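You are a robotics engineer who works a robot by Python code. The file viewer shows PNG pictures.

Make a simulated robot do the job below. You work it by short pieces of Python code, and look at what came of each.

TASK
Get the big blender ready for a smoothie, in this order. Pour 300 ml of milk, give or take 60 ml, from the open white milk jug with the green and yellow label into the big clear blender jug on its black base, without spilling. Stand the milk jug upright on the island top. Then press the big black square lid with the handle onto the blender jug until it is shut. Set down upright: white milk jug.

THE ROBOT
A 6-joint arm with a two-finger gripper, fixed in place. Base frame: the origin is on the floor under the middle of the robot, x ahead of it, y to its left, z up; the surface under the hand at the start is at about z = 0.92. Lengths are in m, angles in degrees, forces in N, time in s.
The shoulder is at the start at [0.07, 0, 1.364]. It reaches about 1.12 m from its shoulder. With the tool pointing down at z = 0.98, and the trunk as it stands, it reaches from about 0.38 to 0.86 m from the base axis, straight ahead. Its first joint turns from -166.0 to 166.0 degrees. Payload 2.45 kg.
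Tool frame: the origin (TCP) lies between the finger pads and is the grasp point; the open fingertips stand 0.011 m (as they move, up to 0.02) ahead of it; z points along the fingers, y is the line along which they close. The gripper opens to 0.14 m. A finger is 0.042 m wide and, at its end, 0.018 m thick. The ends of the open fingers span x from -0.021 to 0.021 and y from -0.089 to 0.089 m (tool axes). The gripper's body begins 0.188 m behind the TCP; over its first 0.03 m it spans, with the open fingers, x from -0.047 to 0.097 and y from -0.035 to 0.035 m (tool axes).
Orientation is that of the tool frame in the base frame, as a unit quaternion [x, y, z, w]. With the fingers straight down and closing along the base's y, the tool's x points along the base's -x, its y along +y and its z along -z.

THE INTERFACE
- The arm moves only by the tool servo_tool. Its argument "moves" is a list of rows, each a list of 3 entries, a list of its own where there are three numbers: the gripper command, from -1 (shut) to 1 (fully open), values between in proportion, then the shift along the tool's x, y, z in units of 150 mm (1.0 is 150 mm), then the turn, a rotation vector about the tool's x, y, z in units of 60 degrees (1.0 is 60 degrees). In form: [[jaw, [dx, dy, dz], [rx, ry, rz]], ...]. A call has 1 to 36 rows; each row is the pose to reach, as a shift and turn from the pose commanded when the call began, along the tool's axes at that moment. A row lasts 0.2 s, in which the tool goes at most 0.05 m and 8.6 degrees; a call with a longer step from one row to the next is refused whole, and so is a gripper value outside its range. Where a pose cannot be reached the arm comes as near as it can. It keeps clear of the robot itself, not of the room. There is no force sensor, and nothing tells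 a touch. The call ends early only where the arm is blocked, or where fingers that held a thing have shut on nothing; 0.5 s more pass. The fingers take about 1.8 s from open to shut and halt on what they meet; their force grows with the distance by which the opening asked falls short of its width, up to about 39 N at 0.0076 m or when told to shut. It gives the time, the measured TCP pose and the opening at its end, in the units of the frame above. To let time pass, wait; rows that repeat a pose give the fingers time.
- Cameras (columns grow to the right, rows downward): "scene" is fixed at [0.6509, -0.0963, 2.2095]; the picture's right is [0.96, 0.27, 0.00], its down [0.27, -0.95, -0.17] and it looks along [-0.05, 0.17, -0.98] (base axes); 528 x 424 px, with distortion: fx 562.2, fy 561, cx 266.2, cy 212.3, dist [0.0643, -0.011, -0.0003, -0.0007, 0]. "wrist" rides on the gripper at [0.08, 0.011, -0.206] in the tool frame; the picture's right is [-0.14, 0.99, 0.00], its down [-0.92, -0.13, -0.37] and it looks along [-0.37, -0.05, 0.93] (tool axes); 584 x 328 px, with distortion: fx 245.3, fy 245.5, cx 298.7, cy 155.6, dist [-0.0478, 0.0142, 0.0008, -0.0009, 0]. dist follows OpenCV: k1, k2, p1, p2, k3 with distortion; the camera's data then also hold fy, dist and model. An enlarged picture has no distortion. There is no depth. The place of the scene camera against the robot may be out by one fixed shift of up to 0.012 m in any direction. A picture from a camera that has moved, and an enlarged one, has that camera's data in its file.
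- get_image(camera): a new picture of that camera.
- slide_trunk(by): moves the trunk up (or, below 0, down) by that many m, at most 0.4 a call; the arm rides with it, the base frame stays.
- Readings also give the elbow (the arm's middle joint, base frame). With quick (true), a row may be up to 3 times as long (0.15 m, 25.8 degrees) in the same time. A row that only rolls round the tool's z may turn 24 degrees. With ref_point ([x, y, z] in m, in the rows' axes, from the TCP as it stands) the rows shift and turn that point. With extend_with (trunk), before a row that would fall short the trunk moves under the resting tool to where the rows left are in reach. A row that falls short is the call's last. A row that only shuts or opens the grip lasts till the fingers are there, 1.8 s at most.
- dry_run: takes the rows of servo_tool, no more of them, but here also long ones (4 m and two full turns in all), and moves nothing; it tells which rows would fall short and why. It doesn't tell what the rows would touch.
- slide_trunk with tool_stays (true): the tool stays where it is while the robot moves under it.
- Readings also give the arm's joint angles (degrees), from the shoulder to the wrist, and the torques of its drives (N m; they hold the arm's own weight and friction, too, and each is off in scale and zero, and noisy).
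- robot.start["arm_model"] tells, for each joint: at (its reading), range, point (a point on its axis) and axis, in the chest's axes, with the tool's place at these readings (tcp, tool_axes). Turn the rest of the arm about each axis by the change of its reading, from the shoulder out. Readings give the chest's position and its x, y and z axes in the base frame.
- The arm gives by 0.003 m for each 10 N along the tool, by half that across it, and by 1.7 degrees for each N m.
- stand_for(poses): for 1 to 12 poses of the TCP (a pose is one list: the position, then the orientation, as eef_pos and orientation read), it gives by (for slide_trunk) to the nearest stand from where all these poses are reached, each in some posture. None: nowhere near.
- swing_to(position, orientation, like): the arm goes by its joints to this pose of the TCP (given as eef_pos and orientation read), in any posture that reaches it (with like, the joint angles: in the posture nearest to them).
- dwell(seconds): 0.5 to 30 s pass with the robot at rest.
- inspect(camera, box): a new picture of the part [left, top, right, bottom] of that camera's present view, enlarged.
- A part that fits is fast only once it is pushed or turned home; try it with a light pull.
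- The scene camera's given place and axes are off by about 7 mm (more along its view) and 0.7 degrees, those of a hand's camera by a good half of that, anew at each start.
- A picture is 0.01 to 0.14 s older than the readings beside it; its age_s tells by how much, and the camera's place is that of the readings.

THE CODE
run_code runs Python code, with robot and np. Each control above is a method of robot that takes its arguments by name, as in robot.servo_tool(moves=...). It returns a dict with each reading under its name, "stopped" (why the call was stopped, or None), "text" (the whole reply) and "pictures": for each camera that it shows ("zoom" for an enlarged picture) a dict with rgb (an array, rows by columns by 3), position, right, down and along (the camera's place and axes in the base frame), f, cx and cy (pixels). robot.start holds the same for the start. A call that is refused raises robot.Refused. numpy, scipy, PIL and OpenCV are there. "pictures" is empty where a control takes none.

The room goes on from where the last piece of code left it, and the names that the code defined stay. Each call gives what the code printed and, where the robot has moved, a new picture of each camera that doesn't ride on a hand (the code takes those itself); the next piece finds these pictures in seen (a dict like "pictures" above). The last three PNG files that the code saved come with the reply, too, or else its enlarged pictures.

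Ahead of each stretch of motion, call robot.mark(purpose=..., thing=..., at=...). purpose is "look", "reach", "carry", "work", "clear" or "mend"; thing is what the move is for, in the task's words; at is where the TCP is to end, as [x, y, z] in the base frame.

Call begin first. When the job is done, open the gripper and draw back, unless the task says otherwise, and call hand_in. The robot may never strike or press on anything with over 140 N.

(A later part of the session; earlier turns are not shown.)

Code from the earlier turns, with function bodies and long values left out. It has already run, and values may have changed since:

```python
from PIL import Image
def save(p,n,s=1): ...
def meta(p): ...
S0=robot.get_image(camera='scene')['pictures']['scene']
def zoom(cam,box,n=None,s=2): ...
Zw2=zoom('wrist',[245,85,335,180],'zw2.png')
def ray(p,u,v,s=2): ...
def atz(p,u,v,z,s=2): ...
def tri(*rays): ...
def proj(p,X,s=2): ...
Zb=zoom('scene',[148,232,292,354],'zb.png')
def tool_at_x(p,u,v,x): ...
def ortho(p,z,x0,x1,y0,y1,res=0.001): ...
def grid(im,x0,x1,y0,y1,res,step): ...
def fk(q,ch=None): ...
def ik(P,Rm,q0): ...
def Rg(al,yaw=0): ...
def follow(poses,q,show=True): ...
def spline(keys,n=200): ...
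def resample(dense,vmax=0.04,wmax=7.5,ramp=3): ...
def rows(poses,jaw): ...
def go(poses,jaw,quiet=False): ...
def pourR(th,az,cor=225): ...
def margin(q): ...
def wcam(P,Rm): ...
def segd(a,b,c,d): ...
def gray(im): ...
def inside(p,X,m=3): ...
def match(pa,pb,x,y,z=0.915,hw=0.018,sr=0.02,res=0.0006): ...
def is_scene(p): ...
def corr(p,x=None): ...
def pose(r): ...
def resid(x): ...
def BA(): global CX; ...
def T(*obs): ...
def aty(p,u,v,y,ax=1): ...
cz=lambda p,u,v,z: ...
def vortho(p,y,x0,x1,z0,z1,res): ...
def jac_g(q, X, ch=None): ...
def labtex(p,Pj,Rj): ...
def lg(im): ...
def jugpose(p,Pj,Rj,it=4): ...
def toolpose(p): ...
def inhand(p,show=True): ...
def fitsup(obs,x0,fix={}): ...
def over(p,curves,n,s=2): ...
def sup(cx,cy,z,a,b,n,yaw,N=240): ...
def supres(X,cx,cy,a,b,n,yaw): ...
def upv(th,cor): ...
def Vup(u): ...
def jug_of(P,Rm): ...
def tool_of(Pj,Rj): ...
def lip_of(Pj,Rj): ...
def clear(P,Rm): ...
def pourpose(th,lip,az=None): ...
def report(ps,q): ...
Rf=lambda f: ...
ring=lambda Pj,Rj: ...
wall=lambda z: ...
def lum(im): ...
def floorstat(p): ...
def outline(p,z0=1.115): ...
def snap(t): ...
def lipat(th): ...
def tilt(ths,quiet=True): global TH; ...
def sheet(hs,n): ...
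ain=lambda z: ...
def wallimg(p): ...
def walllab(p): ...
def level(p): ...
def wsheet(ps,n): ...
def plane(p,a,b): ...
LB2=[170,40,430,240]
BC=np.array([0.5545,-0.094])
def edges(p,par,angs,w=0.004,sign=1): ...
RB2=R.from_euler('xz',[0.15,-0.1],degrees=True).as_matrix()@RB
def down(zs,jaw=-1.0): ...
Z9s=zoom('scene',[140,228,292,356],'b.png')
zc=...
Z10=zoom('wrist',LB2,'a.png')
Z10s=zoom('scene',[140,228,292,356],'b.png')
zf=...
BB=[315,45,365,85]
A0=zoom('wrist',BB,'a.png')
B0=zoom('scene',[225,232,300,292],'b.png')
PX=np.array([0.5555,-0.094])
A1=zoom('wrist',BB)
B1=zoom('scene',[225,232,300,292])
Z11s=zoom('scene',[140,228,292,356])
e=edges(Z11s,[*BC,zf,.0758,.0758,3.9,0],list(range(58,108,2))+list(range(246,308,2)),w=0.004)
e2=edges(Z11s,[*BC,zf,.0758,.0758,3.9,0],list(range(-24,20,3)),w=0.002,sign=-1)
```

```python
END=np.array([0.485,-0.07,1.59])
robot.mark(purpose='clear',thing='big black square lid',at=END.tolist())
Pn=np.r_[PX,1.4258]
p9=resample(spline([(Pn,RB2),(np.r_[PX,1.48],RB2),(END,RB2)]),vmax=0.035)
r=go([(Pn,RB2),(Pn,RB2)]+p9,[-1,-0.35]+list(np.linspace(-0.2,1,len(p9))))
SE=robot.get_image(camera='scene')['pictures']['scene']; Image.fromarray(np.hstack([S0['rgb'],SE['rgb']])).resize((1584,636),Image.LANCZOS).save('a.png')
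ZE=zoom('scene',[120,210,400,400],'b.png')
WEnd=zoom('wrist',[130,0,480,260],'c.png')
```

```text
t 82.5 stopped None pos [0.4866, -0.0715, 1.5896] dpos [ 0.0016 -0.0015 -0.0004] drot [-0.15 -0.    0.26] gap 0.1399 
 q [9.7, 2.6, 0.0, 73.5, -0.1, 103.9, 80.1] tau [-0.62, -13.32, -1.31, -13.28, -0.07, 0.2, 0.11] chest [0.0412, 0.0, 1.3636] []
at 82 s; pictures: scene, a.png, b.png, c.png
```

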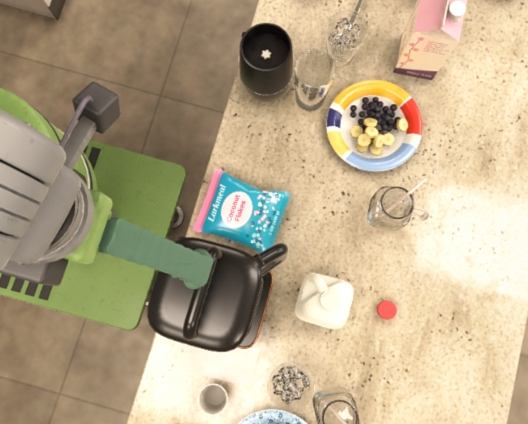

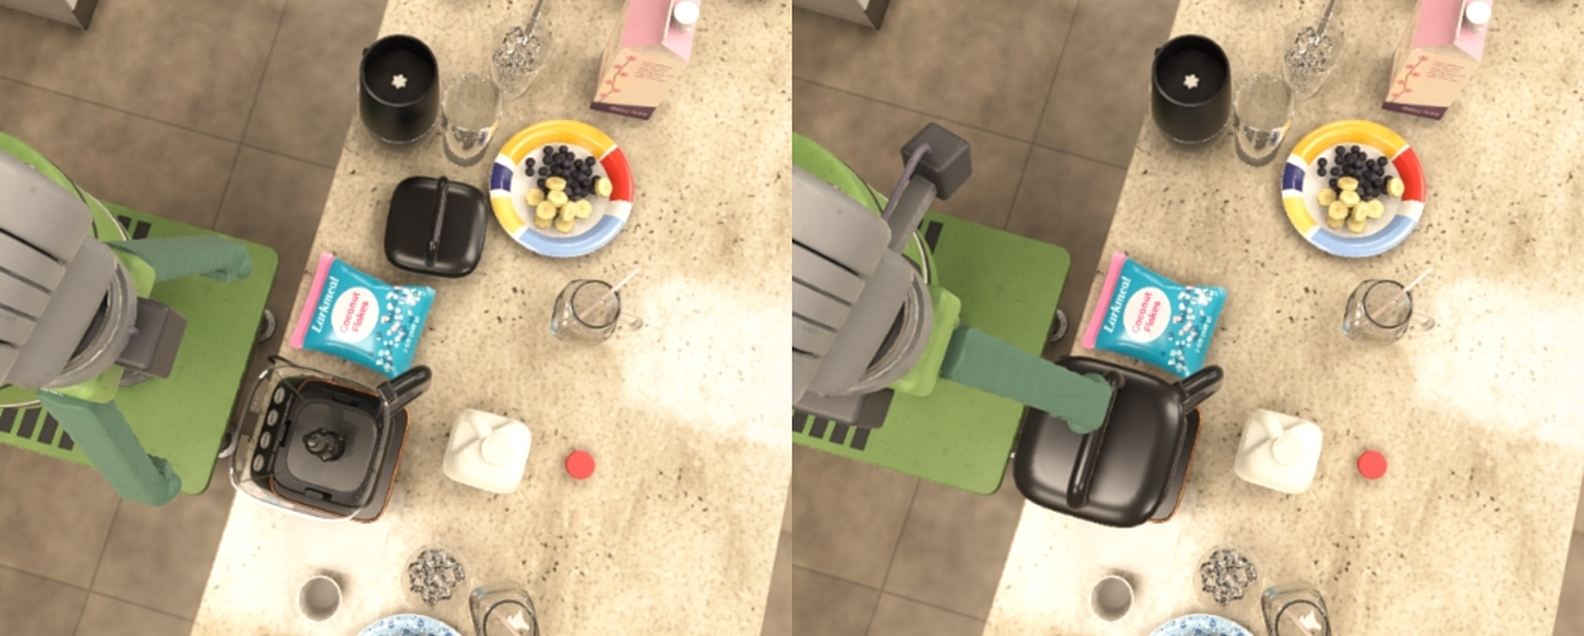

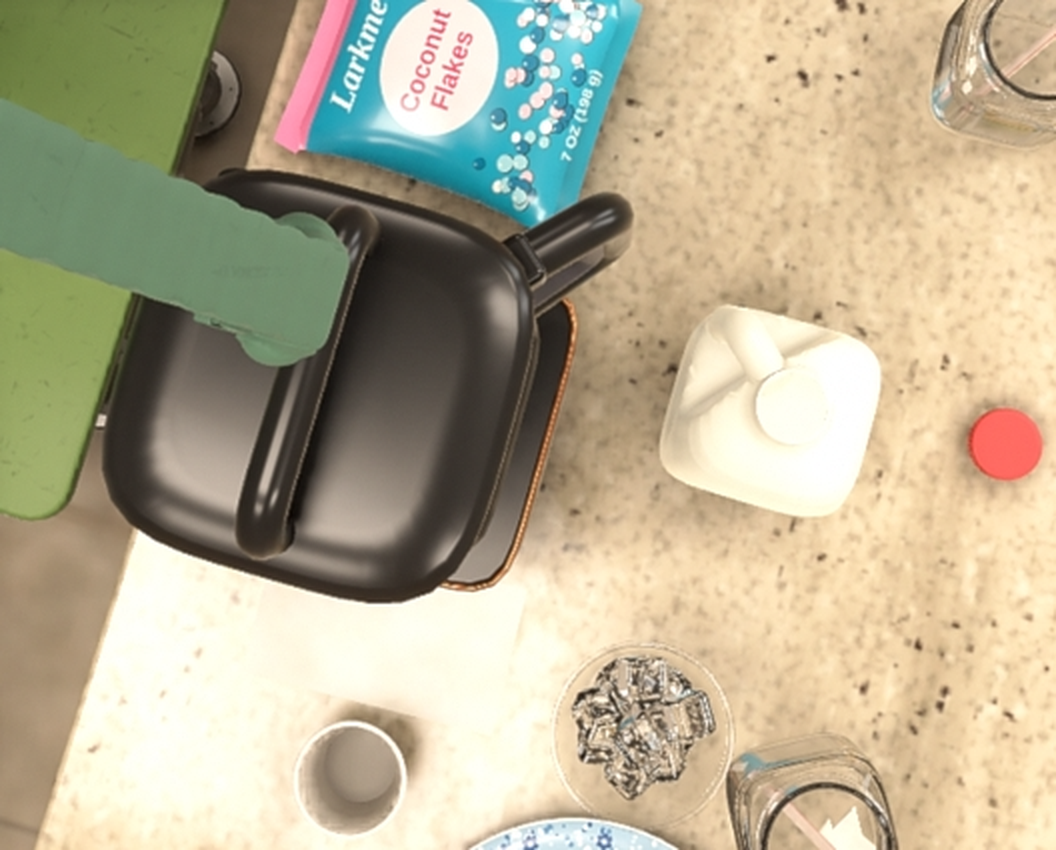

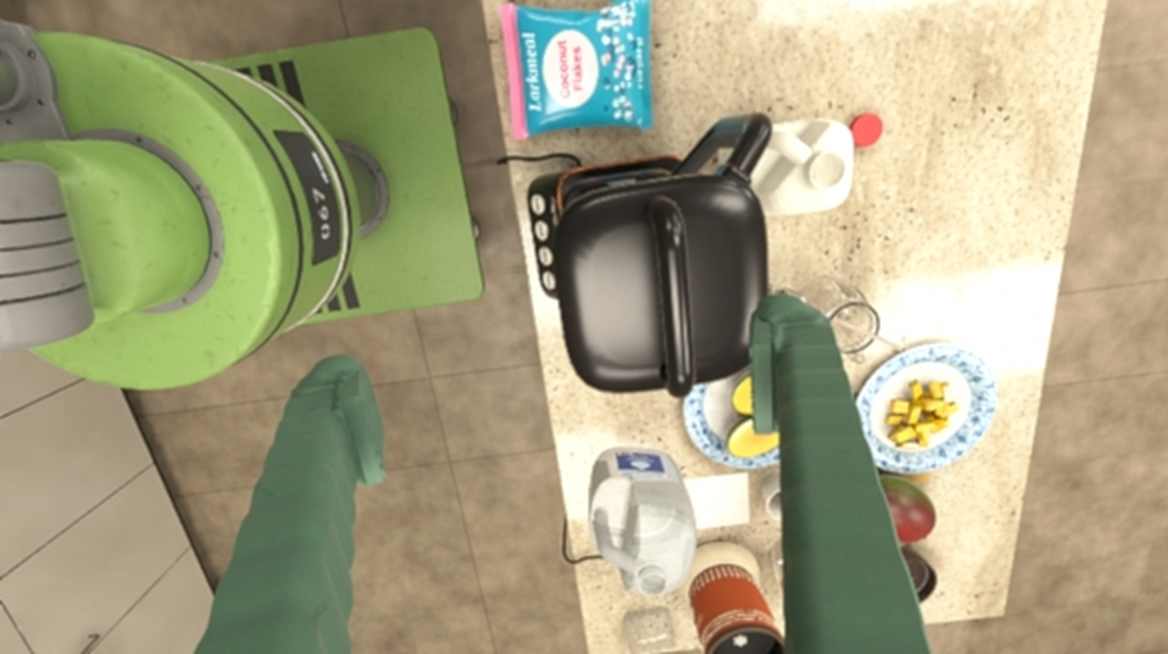

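Request:
hand_in()

```text
Handed in.
```

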